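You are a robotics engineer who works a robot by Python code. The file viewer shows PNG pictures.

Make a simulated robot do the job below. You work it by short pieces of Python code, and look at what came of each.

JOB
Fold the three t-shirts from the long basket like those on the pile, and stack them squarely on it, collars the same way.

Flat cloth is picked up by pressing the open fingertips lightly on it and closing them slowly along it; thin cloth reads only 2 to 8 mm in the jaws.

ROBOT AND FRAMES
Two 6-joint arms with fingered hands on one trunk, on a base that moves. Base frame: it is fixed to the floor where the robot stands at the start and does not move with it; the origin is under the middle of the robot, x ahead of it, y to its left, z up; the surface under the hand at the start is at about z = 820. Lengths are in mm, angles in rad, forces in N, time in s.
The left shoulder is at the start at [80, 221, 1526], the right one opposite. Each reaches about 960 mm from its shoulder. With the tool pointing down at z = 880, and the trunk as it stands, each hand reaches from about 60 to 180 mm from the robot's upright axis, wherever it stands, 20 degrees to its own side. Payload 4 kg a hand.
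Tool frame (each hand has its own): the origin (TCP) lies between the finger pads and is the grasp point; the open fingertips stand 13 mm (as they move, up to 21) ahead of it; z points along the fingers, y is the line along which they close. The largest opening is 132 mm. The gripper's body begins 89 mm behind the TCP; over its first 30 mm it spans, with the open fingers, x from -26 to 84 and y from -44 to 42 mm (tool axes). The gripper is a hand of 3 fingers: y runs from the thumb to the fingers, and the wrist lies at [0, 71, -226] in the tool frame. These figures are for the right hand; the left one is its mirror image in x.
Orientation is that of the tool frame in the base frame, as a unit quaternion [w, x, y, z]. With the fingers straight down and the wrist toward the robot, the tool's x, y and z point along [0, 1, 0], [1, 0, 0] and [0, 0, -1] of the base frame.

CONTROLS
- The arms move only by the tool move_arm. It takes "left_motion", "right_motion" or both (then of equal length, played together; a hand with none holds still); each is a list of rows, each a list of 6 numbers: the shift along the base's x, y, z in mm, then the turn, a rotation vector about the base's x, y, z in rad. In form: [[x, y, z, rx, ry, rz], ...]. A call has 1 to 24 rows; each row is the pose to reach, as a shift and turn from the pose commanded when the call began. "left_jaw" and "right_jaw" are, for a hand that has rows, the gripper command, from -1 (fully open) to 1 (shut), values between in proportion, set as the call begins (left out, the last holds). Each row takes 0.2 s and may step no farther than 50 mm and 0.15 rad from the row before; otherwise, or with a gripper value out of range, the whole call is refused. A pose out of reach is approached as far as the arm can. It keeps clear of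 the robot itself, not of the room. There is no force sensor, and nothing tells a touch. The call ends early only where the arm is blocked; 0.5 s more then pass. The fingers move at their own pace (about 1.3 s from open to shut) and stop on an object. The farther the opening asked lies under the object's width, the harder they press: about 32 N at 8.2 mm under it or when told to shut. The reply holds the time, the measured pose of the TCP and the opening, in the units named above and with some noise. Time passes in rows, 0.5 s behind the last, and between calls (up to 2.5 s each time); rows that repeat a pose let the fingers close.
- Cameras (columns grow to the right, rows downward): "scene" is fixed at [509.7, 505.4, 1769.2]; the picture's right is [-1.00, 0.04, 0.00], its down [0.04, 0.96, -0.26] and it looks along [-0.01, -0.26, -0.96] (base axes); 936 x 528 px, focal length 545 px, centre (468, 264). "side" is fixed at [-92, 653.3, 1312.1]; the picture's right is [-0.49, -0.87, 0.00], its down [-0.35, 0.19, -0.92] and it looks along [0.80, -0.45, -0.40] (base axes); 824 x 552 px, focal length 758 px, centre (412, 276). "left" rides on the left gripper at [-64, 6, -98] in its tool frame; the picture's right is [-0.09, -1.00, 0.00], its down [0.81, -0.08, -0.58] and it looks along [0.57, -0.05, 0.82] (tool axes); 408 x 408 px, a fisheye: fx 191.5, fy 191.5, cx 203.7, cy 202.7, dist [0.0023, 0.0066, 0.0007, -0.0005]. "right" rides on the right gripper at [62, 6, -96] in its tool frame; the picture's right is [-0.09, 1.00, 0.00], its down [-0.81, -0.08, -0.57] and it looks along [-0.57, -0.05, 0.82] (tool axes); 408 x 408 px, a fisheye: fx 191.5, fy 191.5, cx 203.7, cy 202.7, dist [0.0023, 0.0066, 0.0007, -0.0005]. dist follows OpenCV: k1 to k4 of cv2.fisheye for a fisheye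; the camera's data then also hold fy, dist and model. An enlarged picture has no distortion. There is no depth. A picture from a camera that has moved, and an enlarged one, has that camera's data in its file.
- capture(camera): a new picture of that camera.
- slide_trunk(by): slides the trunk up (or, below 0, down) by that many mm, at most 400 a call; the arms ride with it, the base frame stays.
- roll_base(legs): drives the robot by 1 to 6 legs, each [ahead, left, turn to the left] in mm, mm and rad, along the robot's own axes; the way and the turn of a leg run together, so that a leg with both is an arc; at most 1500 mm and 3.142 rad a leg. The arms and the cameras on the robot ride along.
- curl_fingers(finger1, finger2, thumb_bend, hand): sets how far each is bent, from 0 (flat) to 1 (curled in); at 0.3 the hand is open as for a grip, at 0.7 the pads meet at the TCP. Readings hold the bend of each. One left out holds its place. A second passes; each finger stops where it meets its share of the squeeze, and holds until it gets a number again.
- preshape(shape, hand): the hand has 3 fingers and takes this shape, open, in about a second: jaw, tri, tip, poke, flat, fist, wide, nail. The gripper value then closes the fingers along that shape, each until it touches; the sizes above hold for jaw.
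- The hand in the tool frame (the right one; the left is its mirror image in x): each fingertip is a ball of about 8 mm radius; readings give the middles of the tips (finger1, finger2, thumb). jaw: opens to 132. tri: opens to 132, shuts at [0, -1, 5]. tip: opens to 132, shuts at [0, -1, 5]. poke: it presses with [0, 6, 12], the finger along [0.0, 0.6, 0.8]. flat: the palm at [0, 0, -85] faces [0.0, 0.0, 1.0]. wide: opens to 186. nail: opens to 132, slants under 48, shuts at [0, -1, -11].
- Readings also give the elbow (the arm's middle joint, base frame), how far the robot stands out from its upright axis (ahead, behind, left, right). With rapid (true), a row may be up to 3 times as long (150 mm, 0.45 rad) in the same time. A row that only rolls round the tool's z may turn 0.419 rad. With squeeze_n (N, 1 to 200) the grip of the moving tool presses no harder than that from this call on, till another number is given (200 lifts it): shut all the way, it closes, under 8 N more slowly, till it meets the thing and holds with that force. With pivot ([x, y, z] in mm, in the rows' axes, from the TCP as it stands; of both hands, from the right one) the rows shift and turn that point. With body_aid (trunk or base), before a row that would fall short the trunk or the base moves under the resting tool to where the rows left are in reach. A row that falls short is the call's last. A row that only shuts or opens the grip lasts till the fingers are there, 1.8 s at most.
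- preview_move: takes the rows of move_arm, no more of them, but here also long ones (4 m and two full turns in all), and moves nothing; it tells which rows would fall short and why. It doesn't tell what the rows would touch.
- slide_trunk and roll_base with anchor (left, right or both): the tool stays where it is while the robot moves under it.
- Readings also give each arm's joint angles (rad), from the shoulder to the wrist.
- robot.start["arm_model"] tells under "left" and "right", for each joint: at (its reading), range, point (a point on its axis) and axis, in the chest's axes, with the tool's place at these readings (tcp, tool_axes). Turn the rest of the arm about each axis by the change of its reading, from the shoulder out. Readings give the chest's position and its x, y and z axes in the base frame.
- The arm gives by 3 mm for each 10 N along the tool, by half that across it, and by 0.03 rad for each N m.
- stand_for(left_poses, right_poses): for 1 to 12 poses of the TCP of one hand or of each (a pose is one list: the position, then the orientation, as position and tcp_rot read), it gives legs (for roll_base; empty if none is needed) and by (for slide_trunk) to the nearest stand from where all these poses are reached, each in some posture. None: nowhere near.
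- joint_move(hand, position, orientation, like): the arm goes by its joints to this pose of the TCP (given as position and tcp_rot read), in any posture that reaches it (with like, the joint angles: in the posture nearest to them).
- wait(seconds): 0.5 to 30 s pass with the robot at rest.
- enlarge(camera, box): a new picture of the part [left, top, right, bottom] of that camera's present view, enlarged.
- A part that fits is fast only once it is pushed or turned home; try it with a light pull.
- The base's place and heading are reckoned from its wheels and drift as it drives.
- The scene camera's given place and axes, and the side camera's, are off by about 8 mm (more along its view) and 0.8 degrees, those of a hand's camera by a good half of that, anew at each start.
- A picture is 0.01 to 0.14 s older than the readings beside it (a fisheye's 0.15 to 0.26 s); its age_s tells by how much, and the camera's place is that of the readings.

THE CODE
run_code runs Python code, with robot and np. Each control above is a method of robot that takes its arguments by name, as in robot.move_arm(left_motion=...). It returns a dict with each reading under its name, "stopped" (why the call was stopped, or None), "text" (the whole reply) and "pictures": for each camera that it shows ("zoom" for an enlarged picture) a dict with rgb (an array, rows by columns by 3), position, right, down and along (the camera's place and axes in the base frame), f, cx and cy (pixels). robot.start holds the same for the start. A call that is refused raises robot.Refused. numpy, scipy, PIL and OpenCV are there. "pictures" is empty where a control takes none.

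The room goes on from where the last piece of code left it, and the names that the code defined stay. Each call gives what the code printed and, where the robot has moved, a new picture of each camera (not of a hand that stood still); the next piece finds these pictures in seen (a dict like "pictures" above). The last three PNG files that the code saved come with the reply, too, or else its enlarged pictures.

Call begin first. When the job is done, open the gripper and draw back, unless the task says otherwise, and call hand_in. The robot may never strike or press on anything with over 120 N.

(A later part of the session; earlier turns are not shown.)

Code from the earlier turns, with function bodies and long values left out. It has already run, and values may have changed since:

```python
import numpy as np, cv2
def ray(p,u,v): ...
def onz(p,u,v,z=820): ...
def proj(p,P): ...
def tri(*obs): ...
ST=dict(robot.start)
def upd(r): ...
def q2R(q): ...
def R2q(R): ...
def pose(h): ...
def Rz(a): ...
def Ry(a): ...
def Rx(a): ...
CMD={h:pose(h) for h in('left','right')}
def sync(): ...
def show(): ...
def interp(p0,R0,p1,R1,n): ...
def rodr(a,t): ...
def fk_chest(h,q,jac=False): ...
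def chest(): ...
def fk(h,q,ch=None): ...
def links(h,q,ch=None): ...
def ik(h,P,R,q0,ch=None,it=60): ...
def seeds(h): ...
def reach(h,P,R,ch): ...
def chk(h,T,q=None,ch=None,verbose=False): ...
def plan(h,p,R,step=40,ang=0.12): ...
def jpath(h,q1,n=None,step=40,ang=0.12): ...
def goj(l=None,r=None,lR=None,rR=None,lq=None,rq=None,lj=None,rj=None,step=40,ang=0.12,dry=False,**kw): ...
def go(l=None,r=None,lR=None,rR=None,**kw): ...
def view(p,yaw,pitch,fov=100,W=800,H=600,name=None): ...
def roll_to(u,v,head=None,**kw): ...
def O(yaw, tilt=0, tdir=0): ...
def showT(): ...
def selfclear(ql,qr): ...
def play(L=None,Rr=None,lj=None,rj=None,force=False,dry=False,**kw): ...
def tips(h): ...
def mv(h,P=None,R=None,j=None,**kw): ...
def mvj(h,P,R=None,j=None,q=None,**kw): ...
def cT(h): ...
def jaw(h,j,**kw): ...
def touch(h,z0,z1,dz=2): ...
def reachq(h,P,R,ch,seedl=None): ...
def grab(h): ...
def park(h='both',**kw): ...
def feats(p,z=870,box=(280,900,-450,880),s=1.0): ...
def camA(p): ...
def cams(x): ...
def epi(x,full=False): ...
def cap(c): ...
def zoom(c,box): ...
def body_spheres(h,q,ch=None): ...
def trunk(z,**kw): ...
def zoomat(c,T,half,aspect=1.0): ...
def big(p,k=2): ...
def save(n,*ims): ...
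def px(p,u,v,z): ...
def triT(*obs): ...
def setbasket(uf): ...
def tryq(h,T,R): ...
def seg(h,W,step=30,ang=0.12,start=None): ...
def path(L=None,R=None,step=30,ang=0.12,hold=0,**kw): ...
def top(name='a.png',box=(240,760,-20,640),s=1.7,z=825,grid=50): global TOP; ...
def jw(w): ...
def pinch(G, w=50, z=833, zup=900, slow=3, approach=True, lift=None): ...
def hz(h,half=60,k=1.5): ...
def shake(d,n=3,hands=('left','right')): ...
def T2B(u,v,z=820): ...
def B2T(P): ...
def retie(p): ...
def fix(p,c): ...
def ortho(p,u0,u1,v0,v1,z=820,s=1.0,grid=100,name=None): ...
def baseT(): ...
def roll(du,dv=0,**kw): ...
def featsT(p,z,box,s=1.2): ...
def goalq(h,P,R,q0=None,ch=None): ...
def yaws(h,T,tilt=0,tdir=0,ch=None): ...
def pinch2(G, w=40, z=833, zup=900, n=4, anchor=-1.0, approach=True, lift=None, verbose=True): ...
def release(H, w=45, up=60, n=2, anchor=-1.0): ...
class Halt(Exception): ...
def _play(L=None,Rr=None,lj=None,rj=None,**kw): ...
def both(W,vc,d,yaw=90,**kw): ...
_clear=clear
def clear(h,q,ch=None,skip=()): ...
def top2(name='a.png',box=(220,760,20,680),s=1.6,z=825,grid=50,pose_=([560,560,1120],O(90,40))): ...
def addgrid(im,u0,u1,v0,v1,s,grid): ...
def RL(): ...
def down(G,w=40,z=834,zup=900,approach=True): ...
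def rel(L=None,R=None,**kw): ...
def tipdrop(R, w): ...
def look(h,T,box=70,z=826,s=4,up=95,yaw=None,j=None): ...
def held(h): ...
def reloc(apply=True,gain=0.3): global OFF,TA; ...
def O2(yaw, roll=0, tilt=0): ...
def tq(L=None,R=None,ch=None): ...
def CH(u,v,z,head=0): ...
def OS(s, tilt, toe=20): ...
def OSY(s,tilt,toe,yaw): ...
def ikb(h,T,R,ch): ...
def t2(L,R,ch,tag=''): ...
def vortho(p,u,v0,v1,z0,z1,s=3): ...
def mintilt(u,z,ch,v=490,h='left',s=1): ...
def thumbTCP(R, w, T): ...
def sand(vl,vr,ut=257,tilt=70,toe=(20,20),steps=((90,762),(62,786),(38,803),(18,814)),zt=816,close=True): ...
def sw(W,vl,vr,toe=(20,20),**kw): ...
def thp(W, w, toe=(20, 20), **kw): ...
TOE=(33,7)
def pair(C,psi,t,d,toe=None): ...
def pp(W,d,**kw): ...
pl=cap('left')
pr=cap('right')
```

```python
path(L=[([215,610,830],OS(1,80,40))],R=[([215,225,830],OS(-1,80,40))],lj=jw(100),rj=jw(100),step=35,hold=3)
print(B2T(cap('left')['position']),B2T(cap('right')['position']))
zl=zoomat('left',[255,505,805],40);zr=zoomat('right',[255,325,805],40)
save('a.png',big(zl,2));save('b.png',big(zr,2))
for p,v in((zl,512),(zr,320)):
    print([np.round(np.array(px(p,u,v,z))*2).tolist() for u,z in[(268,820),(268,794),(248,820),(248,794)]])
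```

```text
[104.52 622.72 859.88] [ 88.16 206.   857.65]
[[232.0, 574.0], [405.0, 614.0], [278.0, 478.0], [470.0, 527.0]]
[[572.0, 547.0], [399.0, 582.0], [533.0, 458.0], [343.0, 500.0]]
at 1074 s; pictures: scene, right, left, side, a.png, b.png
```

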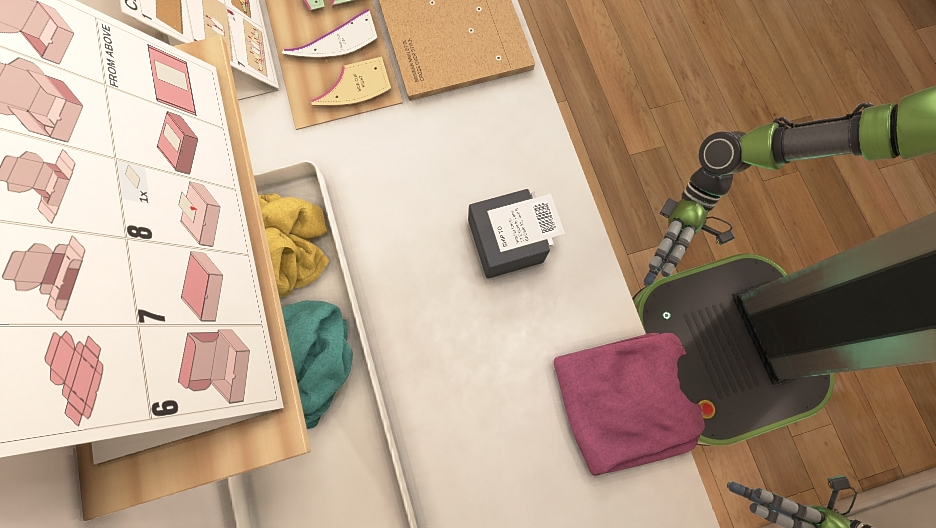

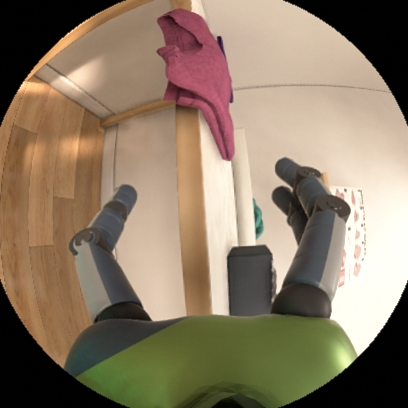

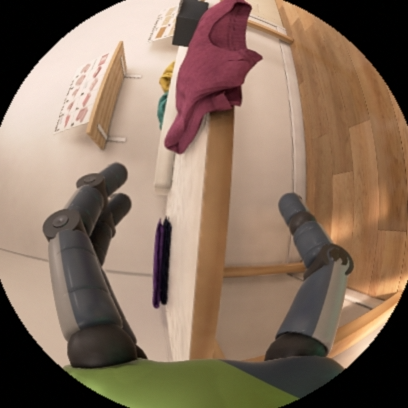

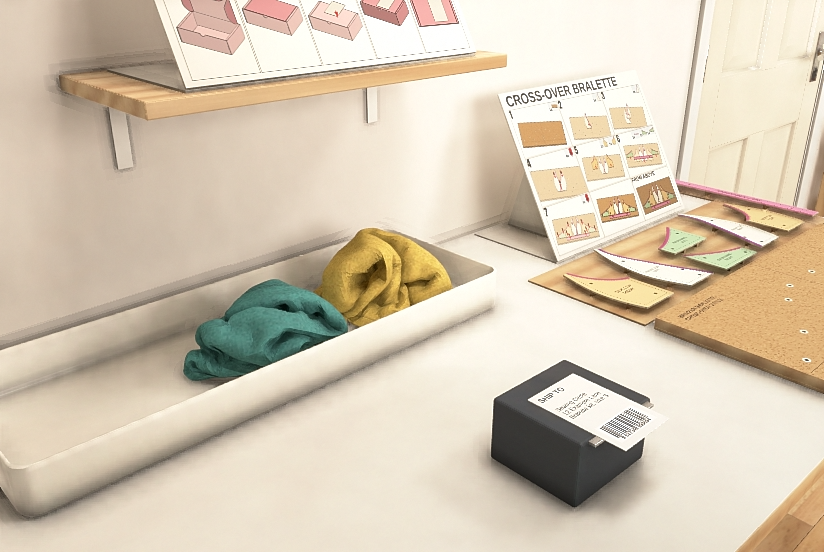

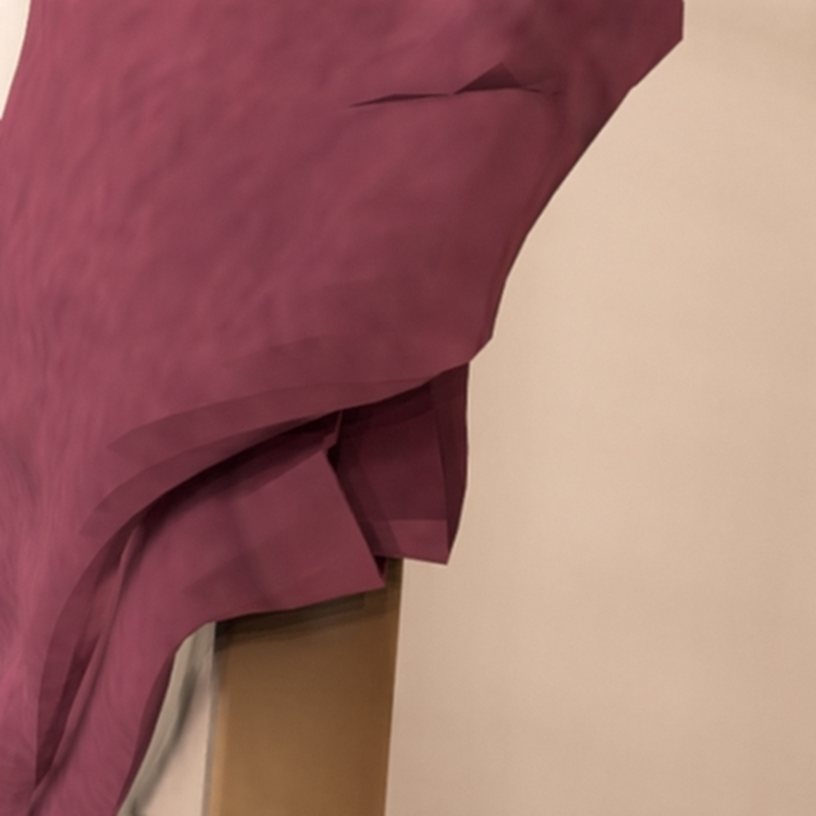

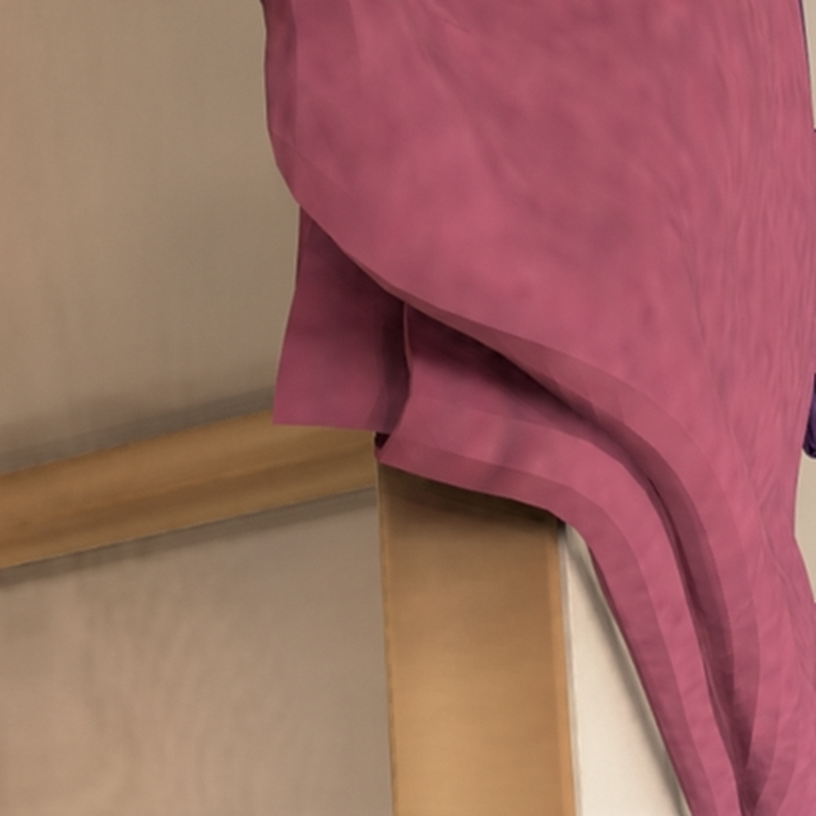

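```python
def sand2(vl,vr,steps,tilt=70,toe=(33,7),close=True):
    Rl,Rr=OS(1,tilt,toe[0]),OS(-1,tilt,toe[1]);w,ut,z=steps[0]
    def go_(w,u,z,j=None,**kw):
        j=jw(w) if j is None else j
        path(L=[(thumbTCP(Rl,w,[u+1,vl,z]),Rl)],R=[(thumbTCP(Rr,w,[u,vr,z]),Rr)],lj=j,rj=j,**kw)
    go_(w,170,z,hold=1);go_(w,ut-15,z,step=20,hold=2)
    for h in('left','right'):
        e=pose(h)[0]-CMD[h][0]
        if np.linalg.norm(e)<8: CMD[h]=(CMD[h][0]+e,CMD[h][1])
    for w,u,z in steps:
        go_(w,u,z,step=8);print(w,[np.round(tips(h)[2]).tolist() for h in('left','right')])
    if close:
        go_(10,u,z+2,j=1,step=8,hold=3)
        print('held',held('left'),held('right'),[np.round(tips(h)).tolist() for h in('left','right')])
path(L=[([160,560,840],OS(1,72,35))],R=[([160,280,840],OS(-1,72,20))],step=35)
sand2(483,343,[(120,270,752),(100,270,775),(88,260,787),(66,258,800),(44,258,810),(26,258,815)])
save('a.png',big(cap('left'),2));save('b.png',big(cap('right'),2))
```

```text
Traceback (most recent call last):
  File "code119", line 5, in go_
    path(L=[(thumbTCP(Rl,w,[u+1,vl,z]),Rl)],R=[(thumbTCP(Rr,w,[u,vr,z]),Rr)],lj=j,rj=j,**kw)
    ~~~~^^^^^^^^^^^^^^^^^^^^^^^^^^^^^^^^^^^^^^^^^^^^^^^^^^^^^^^^^^^^^^^^^^^^^^^^^^^^^^^^^^^^
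  File "code34", line 15, in path
    return play(T.get('left'),T.get('right'),**kw)
  File "code16", line 35, in play
    return _play(L,Rr,lj,rj,**kw)
  File "code50", line 13, in _play
    if 'every row is in reach' not in pv: raise Halt('preview (chunk %d): '%s+pv['text'][:330])
                                          ^^^^^^^^^^^^^^^^^^^^^^^^^^^^^^^^^^^^^^^^^^^^^^^^^^^^^
Halt: preview (chunk 0): right hand would fall short: row 1, 2 (row 1: the arm can't take that pose from this posture; short by 20.0 mm and 0.07 rad; another posture of the arm reaches the last pose; with body_aid the robot looks for a place from which the rows are in reach)
left fingertips at the last pose, as now bent (base frame): [[90.0, 502.0, 874.
at 1076 s; pictures: scene, right, left, side
```

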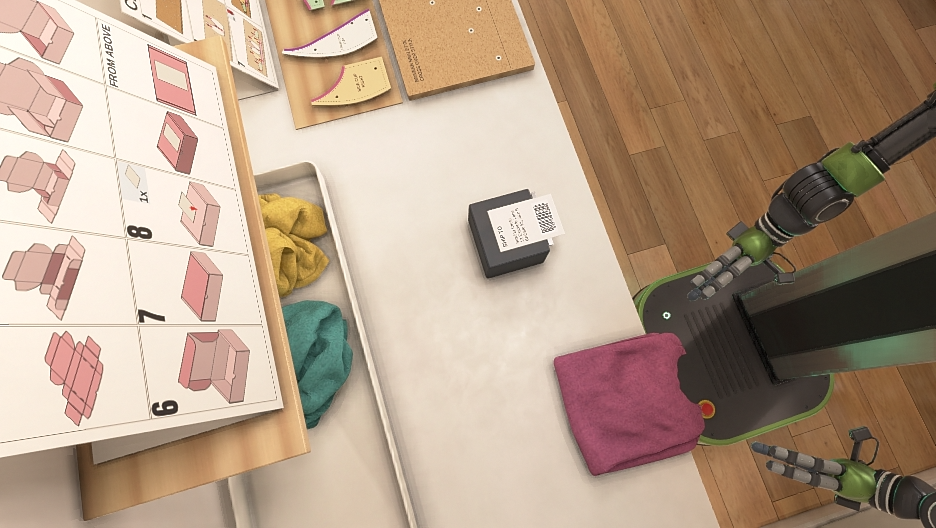

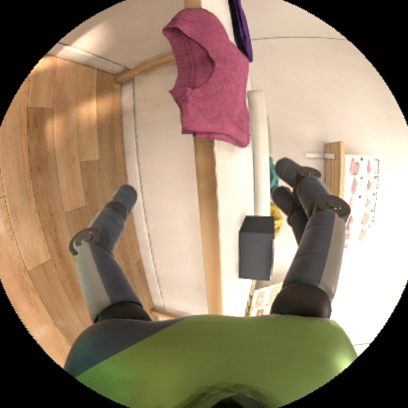

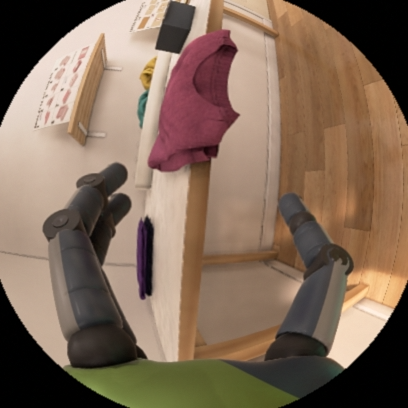

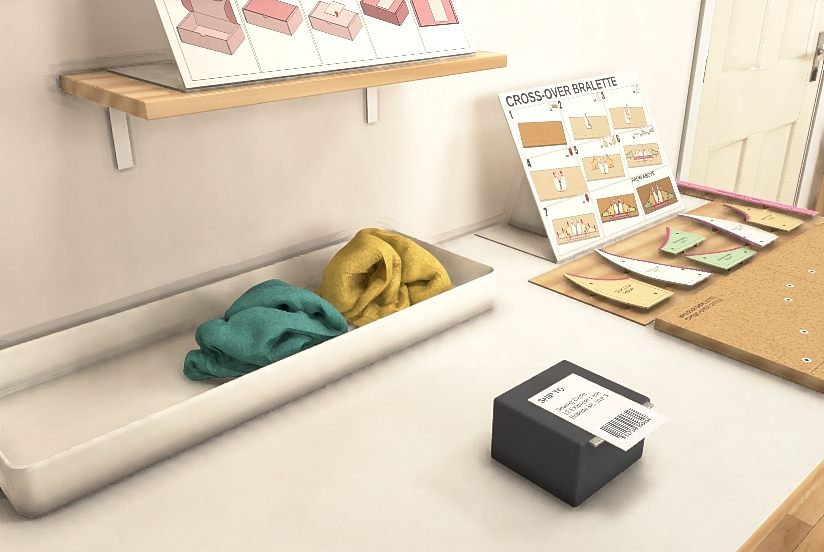

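```python
showT()
for h,s,v,toe in(('left',1,483,33),('right',-1,343,7)):
    for cz in(1578,1500,1450):
        R=OS(s,70,toe);T=thumbTCP(R,120,[170,v,752]);q,e,m=ikb(h,T,R,CH(-167,402,cz));print(h,cz,T.round(),np.round(q,2),round(e,3),_clear(h,q,CH(-167,402,cz)))
```

```text
left T [160.6, 560.9, 839.4] w 100.9 j [0.61, -0.41, 0.0, 1.26, 0.82, -0.94, -1.67]
right T [157.8, 279.1, 842.6] w 100.0 j [-0.27, -0.53, 0.0, 1.36, 0.44, -0.28, -0.42]
baseT [-171.8  401.1] 0.252 chestz 1578.7 t 1076.0
left 1578 [190. 485. 818.] [-0.11 -0.35  0.    1.15  0.9  -0.5  -1.12] 0.0 (98, 'fing', 'table')
left 1500 [190. 485. 818.] [-0.11 -0.51  0.    1.55  0.65 -0.67 -0.82] 0.0 (98, 'fing', 'table')
left 1450 [190. 485. 818.] [-0.11 -0.58  0.    1.75  0.56 -0.78 -0.71] 0.0 (98, 'fing', 'table')
right 1578 [189. 342. 818.] [-0.97 -0.3   0.    1.18 -0.68 -0.6   1.38] 0.0 (108, 'fing', 'table')
right 1500 [189. 342. 818.] [-0.96 -0.44  0.    1.56 -0.51 -0.79  1.17] 0.0 (108, 'fing', 'table')
right 1450 [189. 342. 818.] [-0.96 -0.51  0.    1.76 -0.46 -0.91  1.08] 0.001 (108, 'fing', 'table')
at 1076 s; pictures: none, as the robot has not moved
```

```python
trunk(1500,anchor='both')
Rl,Rr=OS(1,70,33),OS(-1,70,7)
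goj(l=T2B(*thumbTCP(Rl,120,[171,483,752])),lR=Rl,r=T2B(*thumbTCP(Rr,120,[170,343,752])),rR=Rr,lj=jw(120),rj=jw(120),step=25,ang=0.08)
sand2(483,343,[(120,270,752),(100,270,775),(88,260,787),(66,258,800),(44,258,810),(26,258,815)])
save('a.png',big(cap('left'),2));save('b.png',big(cap('right'),2))
```

```text
clearance (2, 'fing', 'table', 'left', 1) self (41, 'cam', 'cam', 0) margin 0.97
120 [[270.0, 484.0, 752.0], [269.0, 342.0, 753.0]]
clearance (7, 'fing', 'table', 'left', 0) self (41, 'cam', 'cam', 0) margin 0.95
100 [[272.0, 482.0, 776.0], [271.0, 343.0, 779.0]]
88 [[261.0, 483.0, 787.0], [259.0, 342.0, 788.0]]
66 [[259.0, 484.0, 801.0], [258.0, 342.0, 804.0]]
44 [[259.0, 483.0, 811.0], [257.0, 343.0, 811.0]]
26 [[259.0, 483.0, 818.0], [257.0, 341.0, 815.0]]
held 20.9 19.6 [[[261.0, 473.0, 844.0], [272.0, 493.0, 838.0], [258.0, 484.0, 823.0]], [[262.0, 355.0, 841.0], [264.0, 331.0, 841.0], [254.0, 343.0, 824.0]]]
at 1089 s; pictures: scene, right, left, side, a.png, b.png
```

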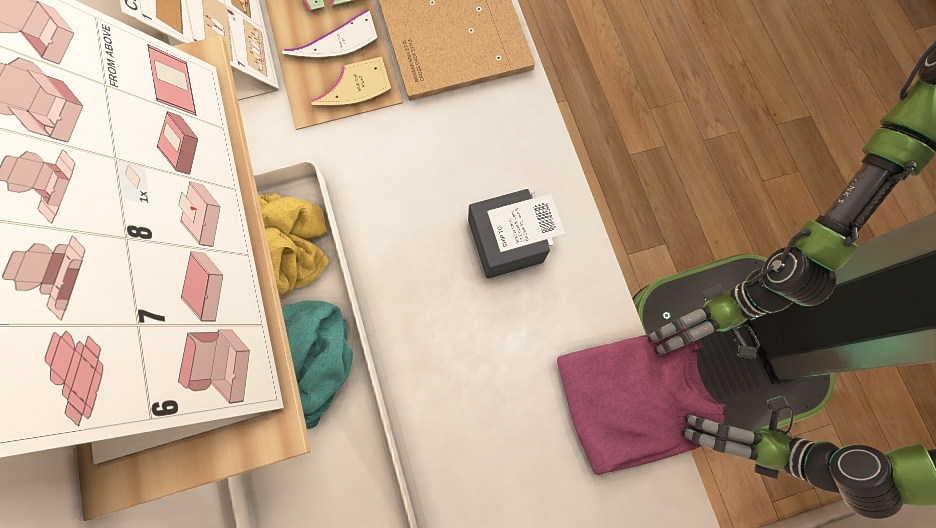

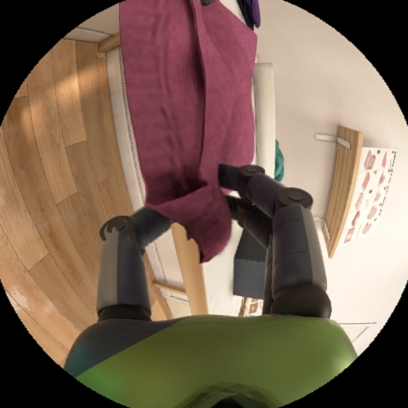

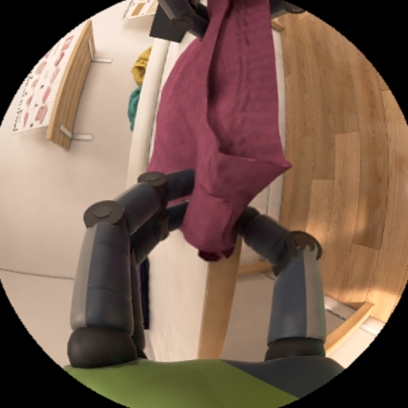

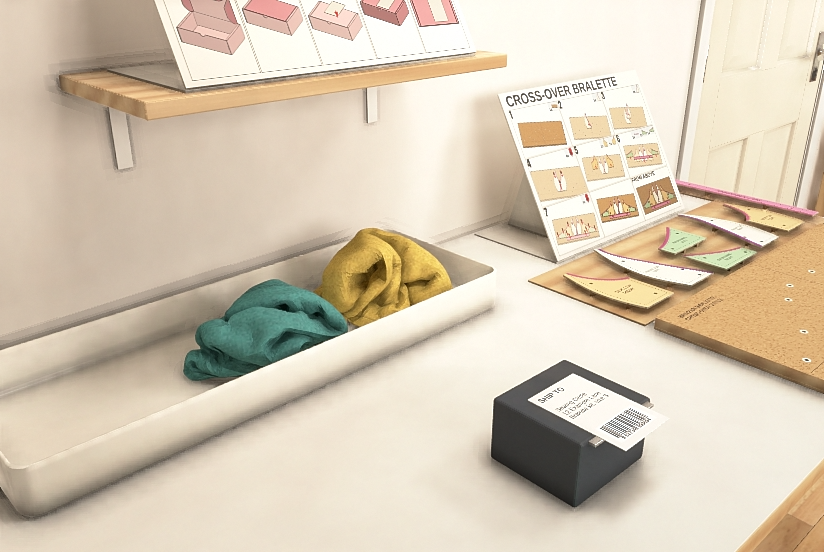

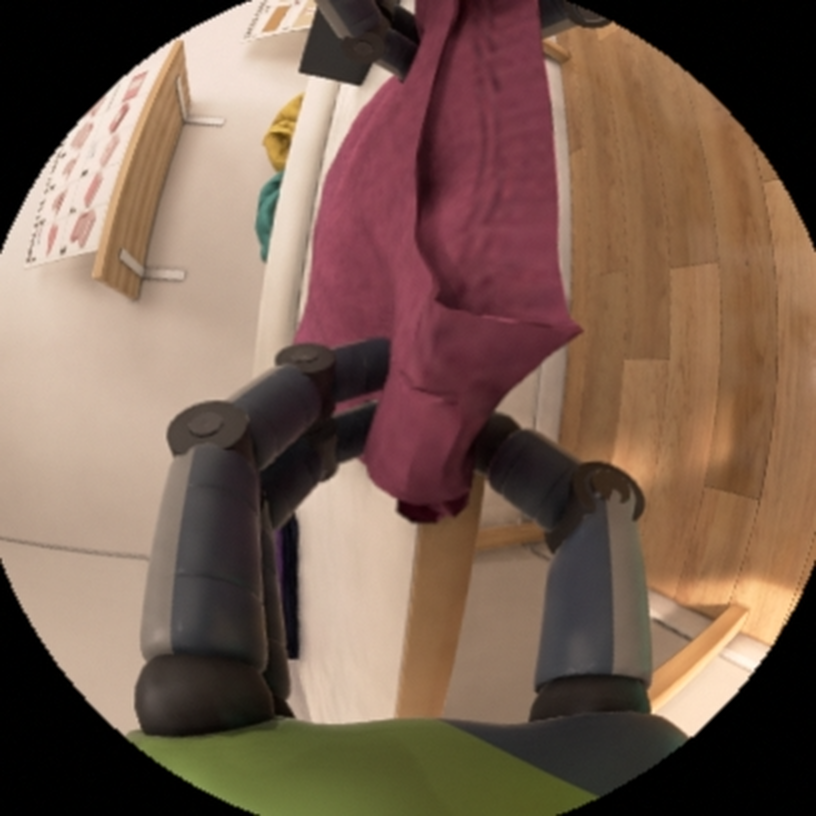

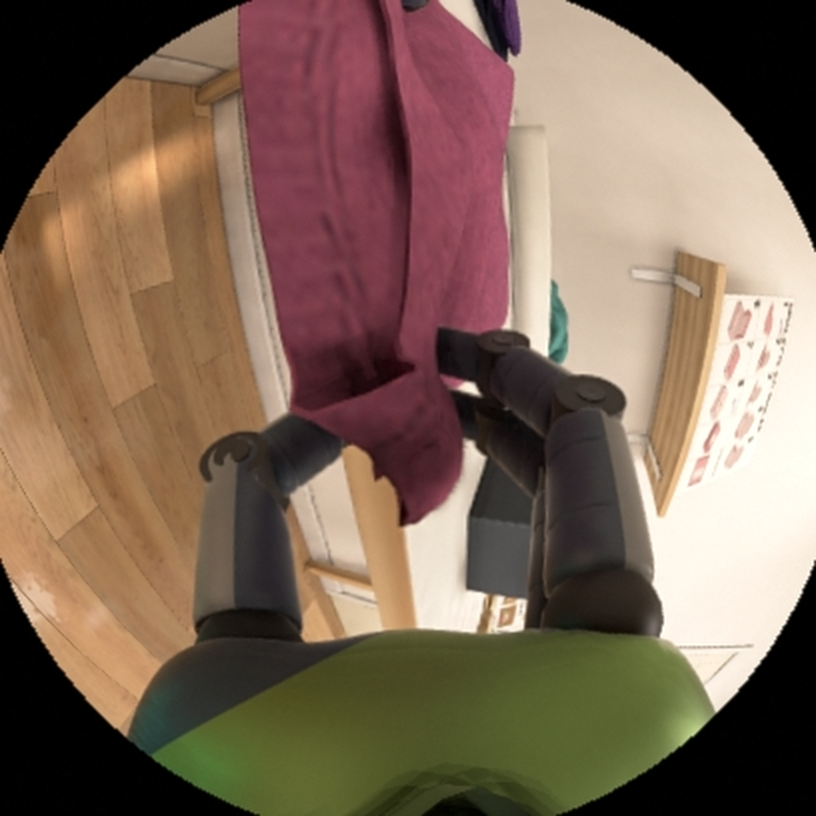

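```python
print(cT('left'),cT('right'))
top('c.png',box=(180,560,250,600),s=2,z=835)
D=float(cT('left')[1]-cT('right')[1]);vc=float(cT('left')[1]+cT('right')[1])/2;print(D,vc)
pp([(260,vc,860,0,68),(300,vc,940,0,60)],D,step=15,hold=2)
print(held('left'),held('right'))
save('a.png',big(cap('left'),2));save('b.png',big(cap('right'),2))
```

```text
[260.07 485.45 830.98] [258.42 342.45 831.21]
142.99928770289057 413.9512318061222
20.9 18.9
at 1092 s; pictures: scene, right, left, side, c.png, a.png, b.png
```

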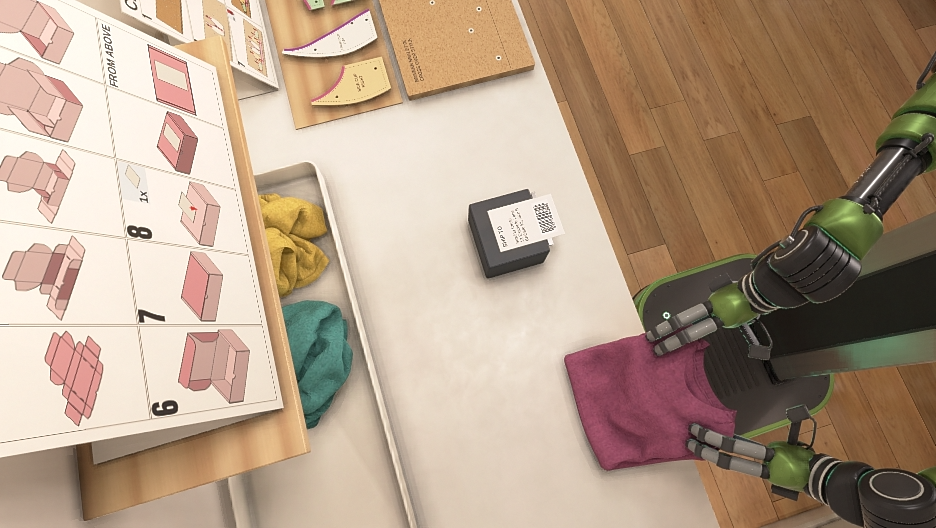

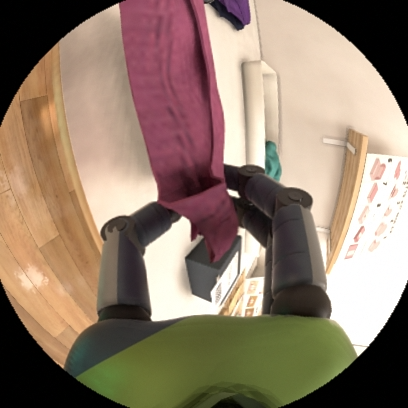

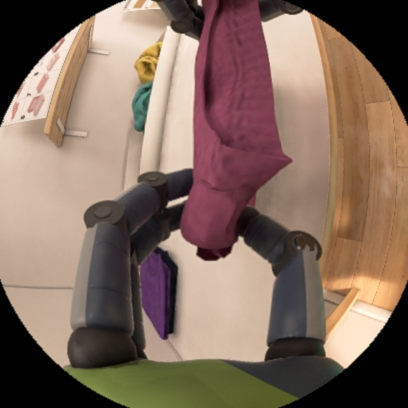

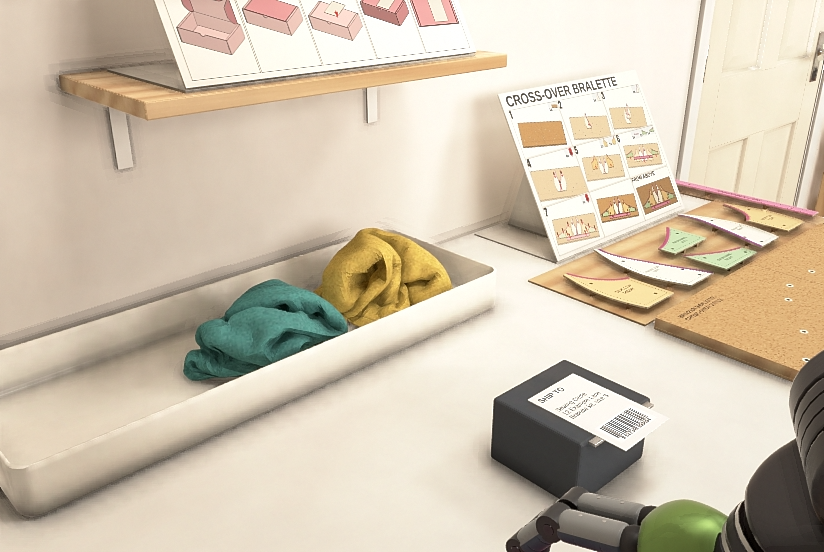

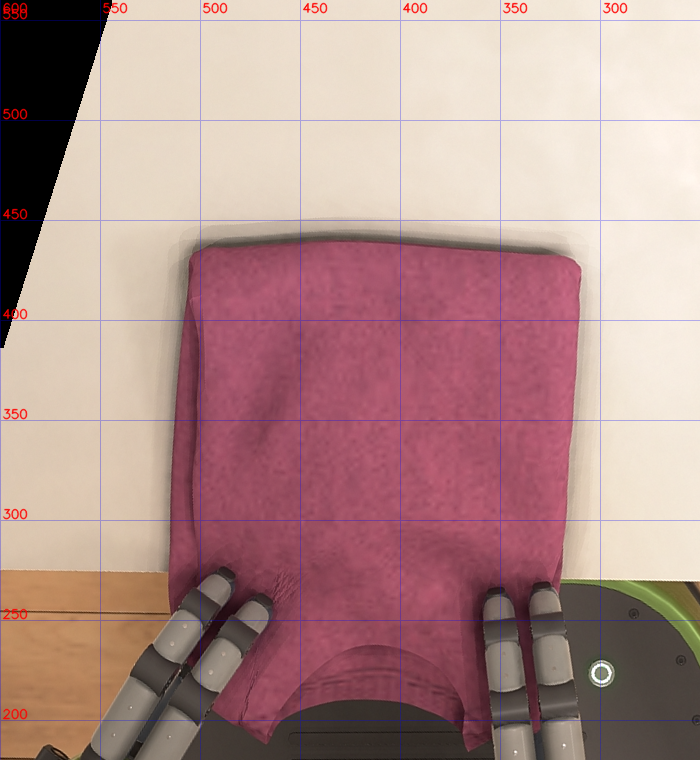

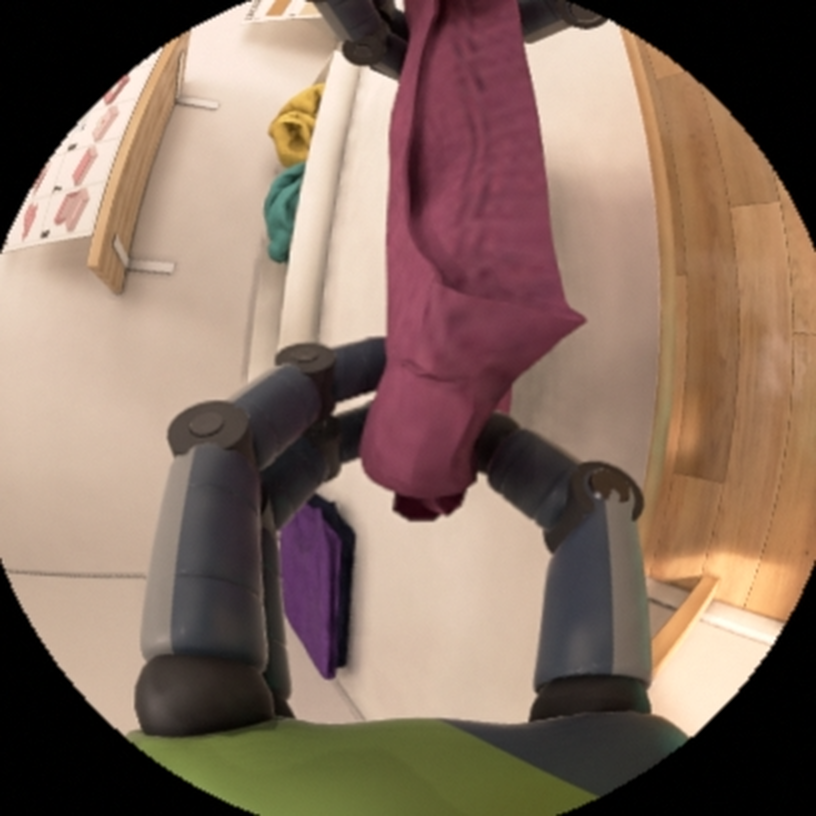

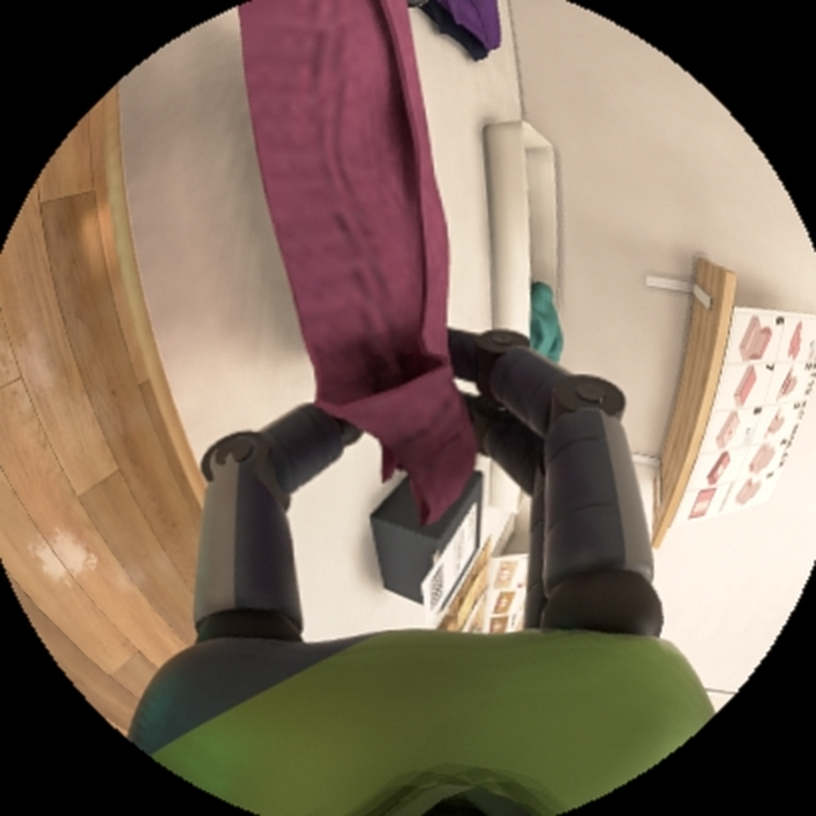

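```python
pp([(330,vc,1000,0,58),(300,vc,1045,0,60),(275,vc,1055,0,62)],D,step=15,hold=1)
trunk(1540)
r=roll(300,90);print(r['stopped']);showT()
print(held('left'),held('right'),ST['stands out'])
```

```text
None
left T [569.0, 573.3, 1032.6] w 15.9 j [-0.07, -0.41, 0.0, 2.1, 0.42, -1.39, -0.4]
right T [568.4, 429.0, 1034.3] w 15.6 j [-0.58, -0.39, 0.0, 2.14, -0.13, -1.38, 0.49]
baseT [122.1 486.5] 0.246 chestz 1539.0 t 1098.6
20.9 19.2 [472.0, 290.0, 298.0, 351.0]
at 1099 s; pictures: scene, right, left, side
```

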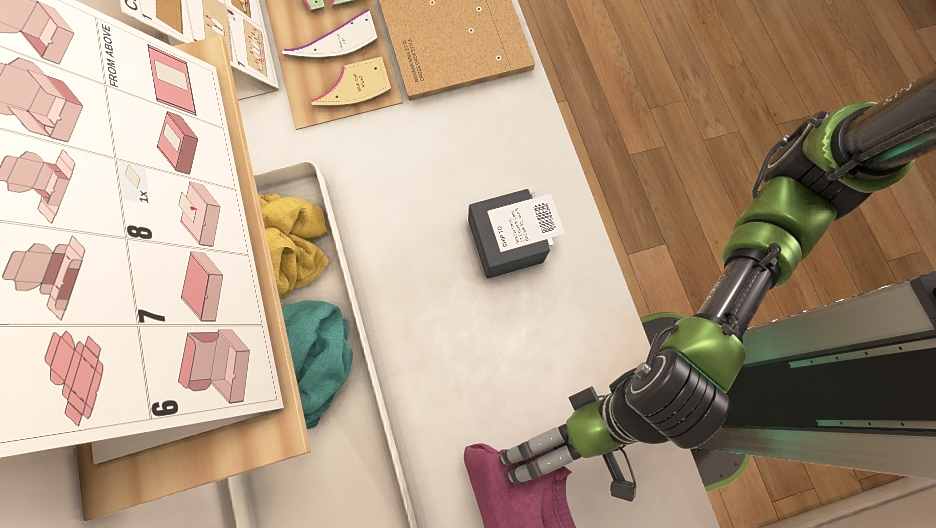

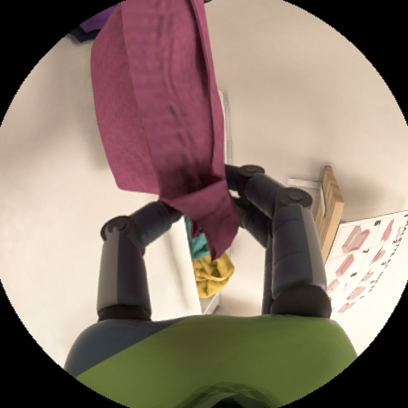

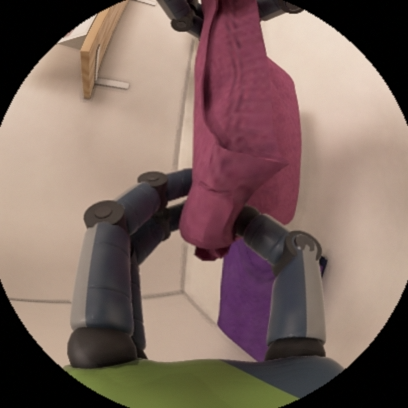

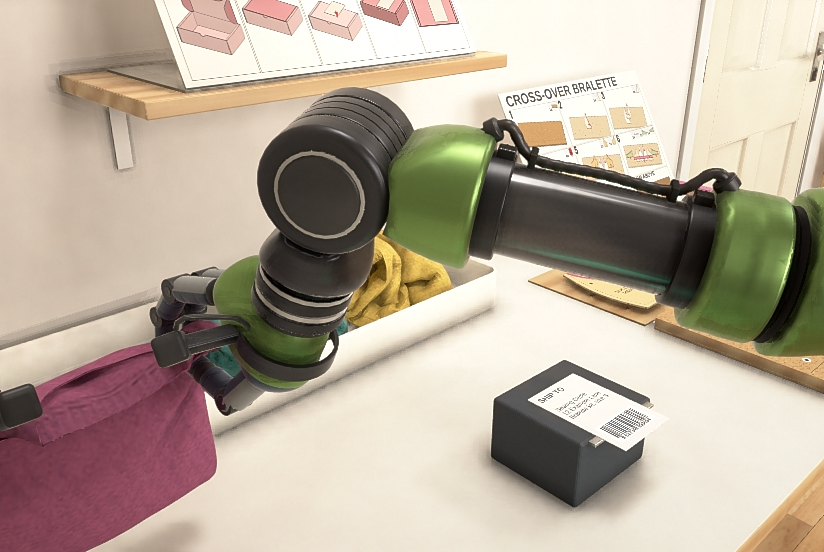

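```python
pp([(560,501,1085,0,62)],D,step=15)
r=roll(90,5);showT()
for w in[(650,560,1090,30,58),(650,620,1090,60,55),(656,700,1090,93,55),(656,815,1060,93,55),(656,690,885,93,38),(656,620,890,93,38)]:
    t2(*pair(w[:3],w[3],w[4],D),None,str(w))
pp([(640,530,1090,20,58),(640,560,1090,45,56)],D,step=20,ang=0.08,hold=1);showT()
save('a.png',big(cap('left'),2));save('b.png',big(cap('right'),2))
```

```text
left T [648.0, 575.6, 1086.9] w 15.9 j [-0.08, -0.42, 0.0, 2.26, 0.4, -1.52, -0.33]
right T [645.4, 432.4, 1086.4] w 15.6 j [-0.6, -0.39, 0.0, 2.29, -0.13, -1.53, 0.48]
baseT [212.8 494.7] 0.247 chestz 1540.6 t 1103.8
(650, 560, 1090, 30, 58) L e0.00 m0.18 [-0.3, -0.6, 0.0, 2.4, 0.1, -1.3, 0.4] (66, 'elbow', 'lwall') | R e0.00 m0.32 [-0.4, -0.2, 0.0, 2.1, 0.1, -1.7, -0.2] (120, 'box', 'shelf') (42, 'cam', 'cam')
(650, 620, 1090, 60, 55) L e0.00 m0.16 [-0.6, -0.6, 0.0, 2.4, -0.2, -1.4, 1.2] (17, 'elbow', 'lwall') | R e0.00 m0.19 [-0.4, 0.1, 0.0, 1.8, 0.2, -1.8, -0.6] (75, 'wrist', 'shelf') (42, 'cam', 'cam')
(656, 700, 1090, 93, 55) L e0.00 m0.27 [-0.7, -0.4, 0.0, 2.3, -0.4, -1.7, 1.8] (51, 'elbow', 'lwall') | R e0.00 m0.24 [-0.5, 0.5, 0.0, 1.3, 0.3, -1.8, -1.1] (137, 'fore', 'shelf') (41, 'wrist', 'fore')
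(656, 815, 1060, 93, 55) L e0.00 m0.27 [-0.1, -0.5, 0.0, 2.3, -0.2, -1.4, 1.3] (77, 'tip', 'lwall') | R e0.00 m0.54 [-0.7, 0.7, 0.0, 0.8, 0.3, -1.5, -1.0] (69, 'tip', 'lwall') (42, 'cam', 'cam')
(656, 690, 885, 93, 38) L e0.00 m0.71 [-0.5, -0.4, 0.0, 1.8, -0.1, -0.9, 1.8] (57, 'elbow', 'lwall') | R e0.02 m0.38 [-0.6, 0.7, 0.0, 0.4, 0.0, -1.2, -1.1] (72, 'knuckle', 'bk_l') (34, 'cam', 'cam')
(656, 620, 890, 93, 38) L e0.00 m0.81 [-0.8, -0.3, 0.0, 1.7, -0.3, -1.0, 2.1] (56, 'elbow', 'lwall') | R e0.00 m0.61 [-0.5, 0.5, 0.0, 0.8, 0.0, -1.4, -1.2] (9, 'knuckle', 'bk_f') (42, 'cam', 'cam')
clearance (11, 'elbow', 'lwall', 'left', 10) self (38, 'cam', 'cam', 7) margin 0.16
left T [590.0, 609.6, 1088.4] w 15.0 j [-0.68, -0.59, 0.0, 2.41, -0.13, -1.36, 1.03]
right T [692.3, 509.7, 1089.1] w 15.6 j [-0.34, -0.08, 0.0, 2.08, 0.21, -1.79, -0.47]
baseT [212.8 494.7] 0.247 chestz 1541.0 t 1107.5
at 1108 s; pictures: scene, right, left, side, a.png, b.png
```

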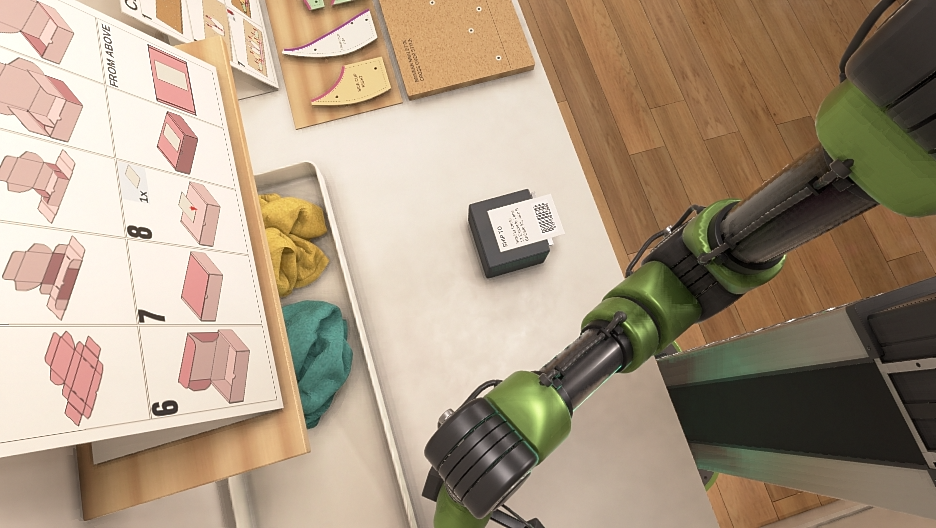

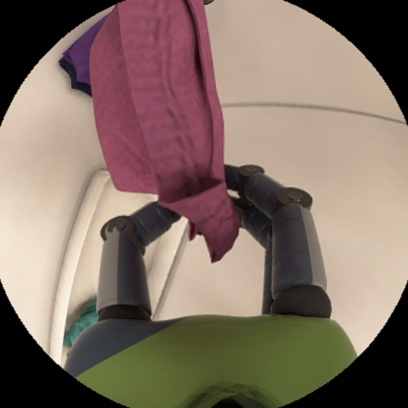

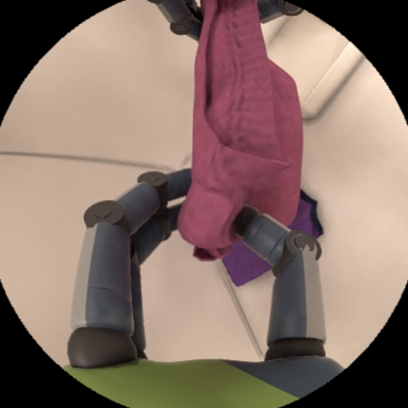

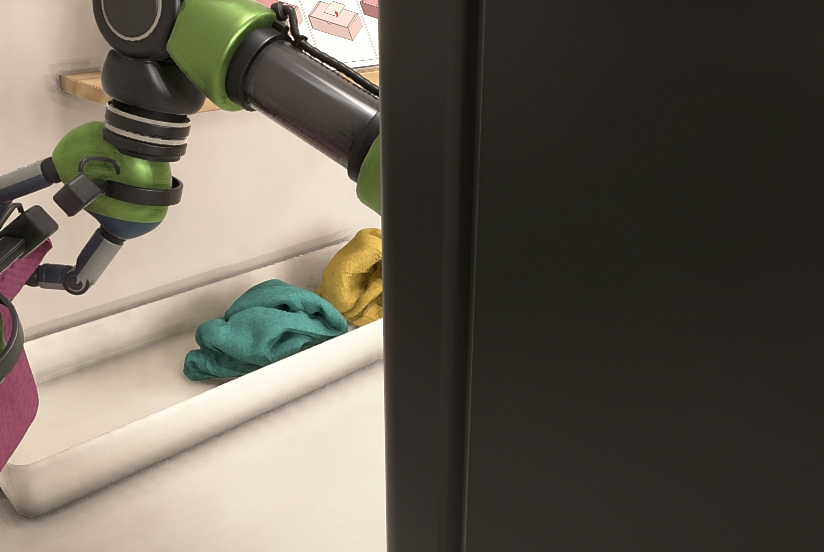

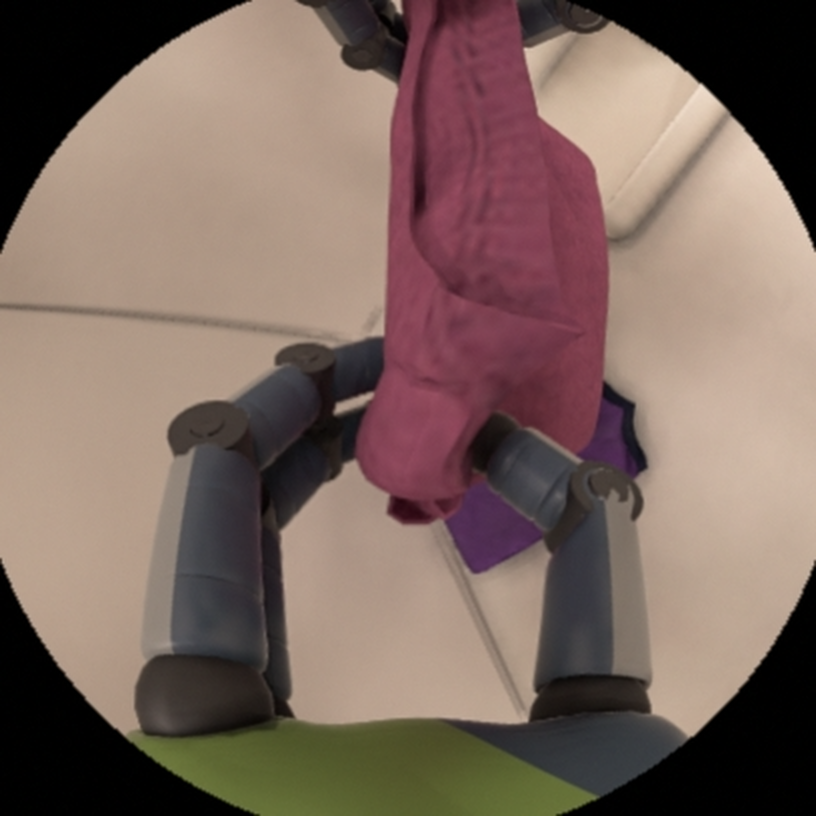

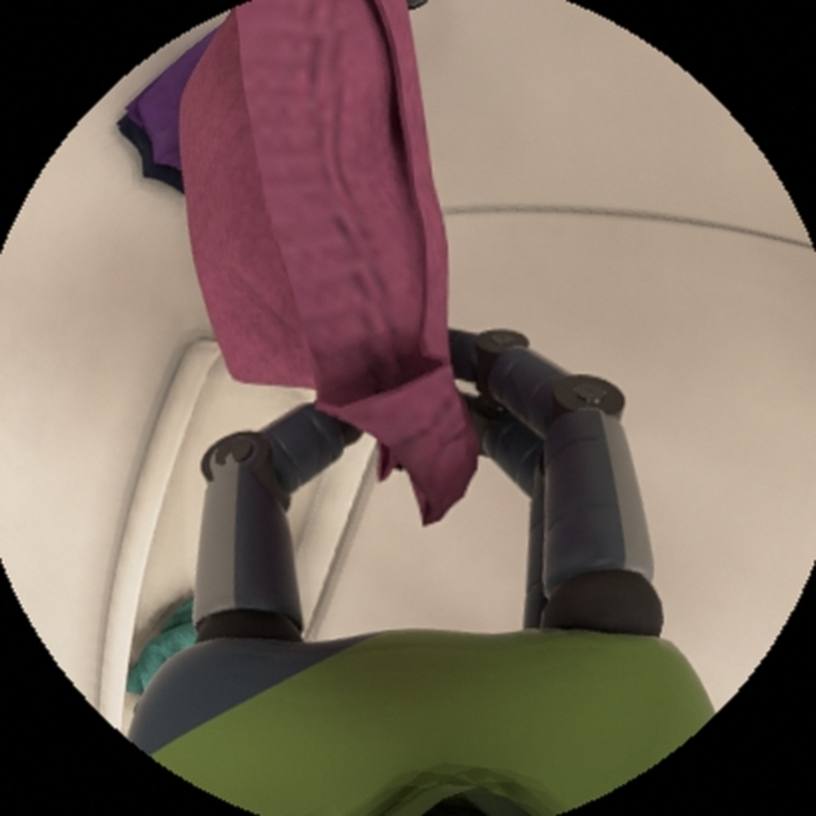

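```python
print(ST['stands out'],B2T(np.array(ST['left_elbow'])))
pp([(652,640,1090,50,56),(656,730,1085,75,55),(656,790,1080,93,52)],D,step=20,ang=0.08,hold=3);showT();print(ST['stands out'])
pl=cap('left');pr=cap('right')
a=ortho(pl,500,820,560,910,z=856,s=2,grid=50);b=ortho(pr,500,820,560,910,z=856,s=2,grid=50)
save('a.png',np.hstack([a,b]))
```

```text
[509.0, 290.0, 410.0, 312.0] [ 152.49  828.16 1206.7 ]
left T [585.0, 786.3, 1078.5] w 14.6 j [-0.24, -0.54, 0.0, 2.38, -0.23, -1.45, 1.43]
right T [729.2, 795.3, 1078.4] w 15.4 j [-0.69, 0.68, 0.0, 1.01, 0.22, -1.64, -1.0]
baseT [212.8 494.7] 0.247 chestz 1539.8 t 1115.5
[609.0, 290.0, 323.0, 320.0]
at 1115 s; pictures: scene, right, left, side, a.png
```

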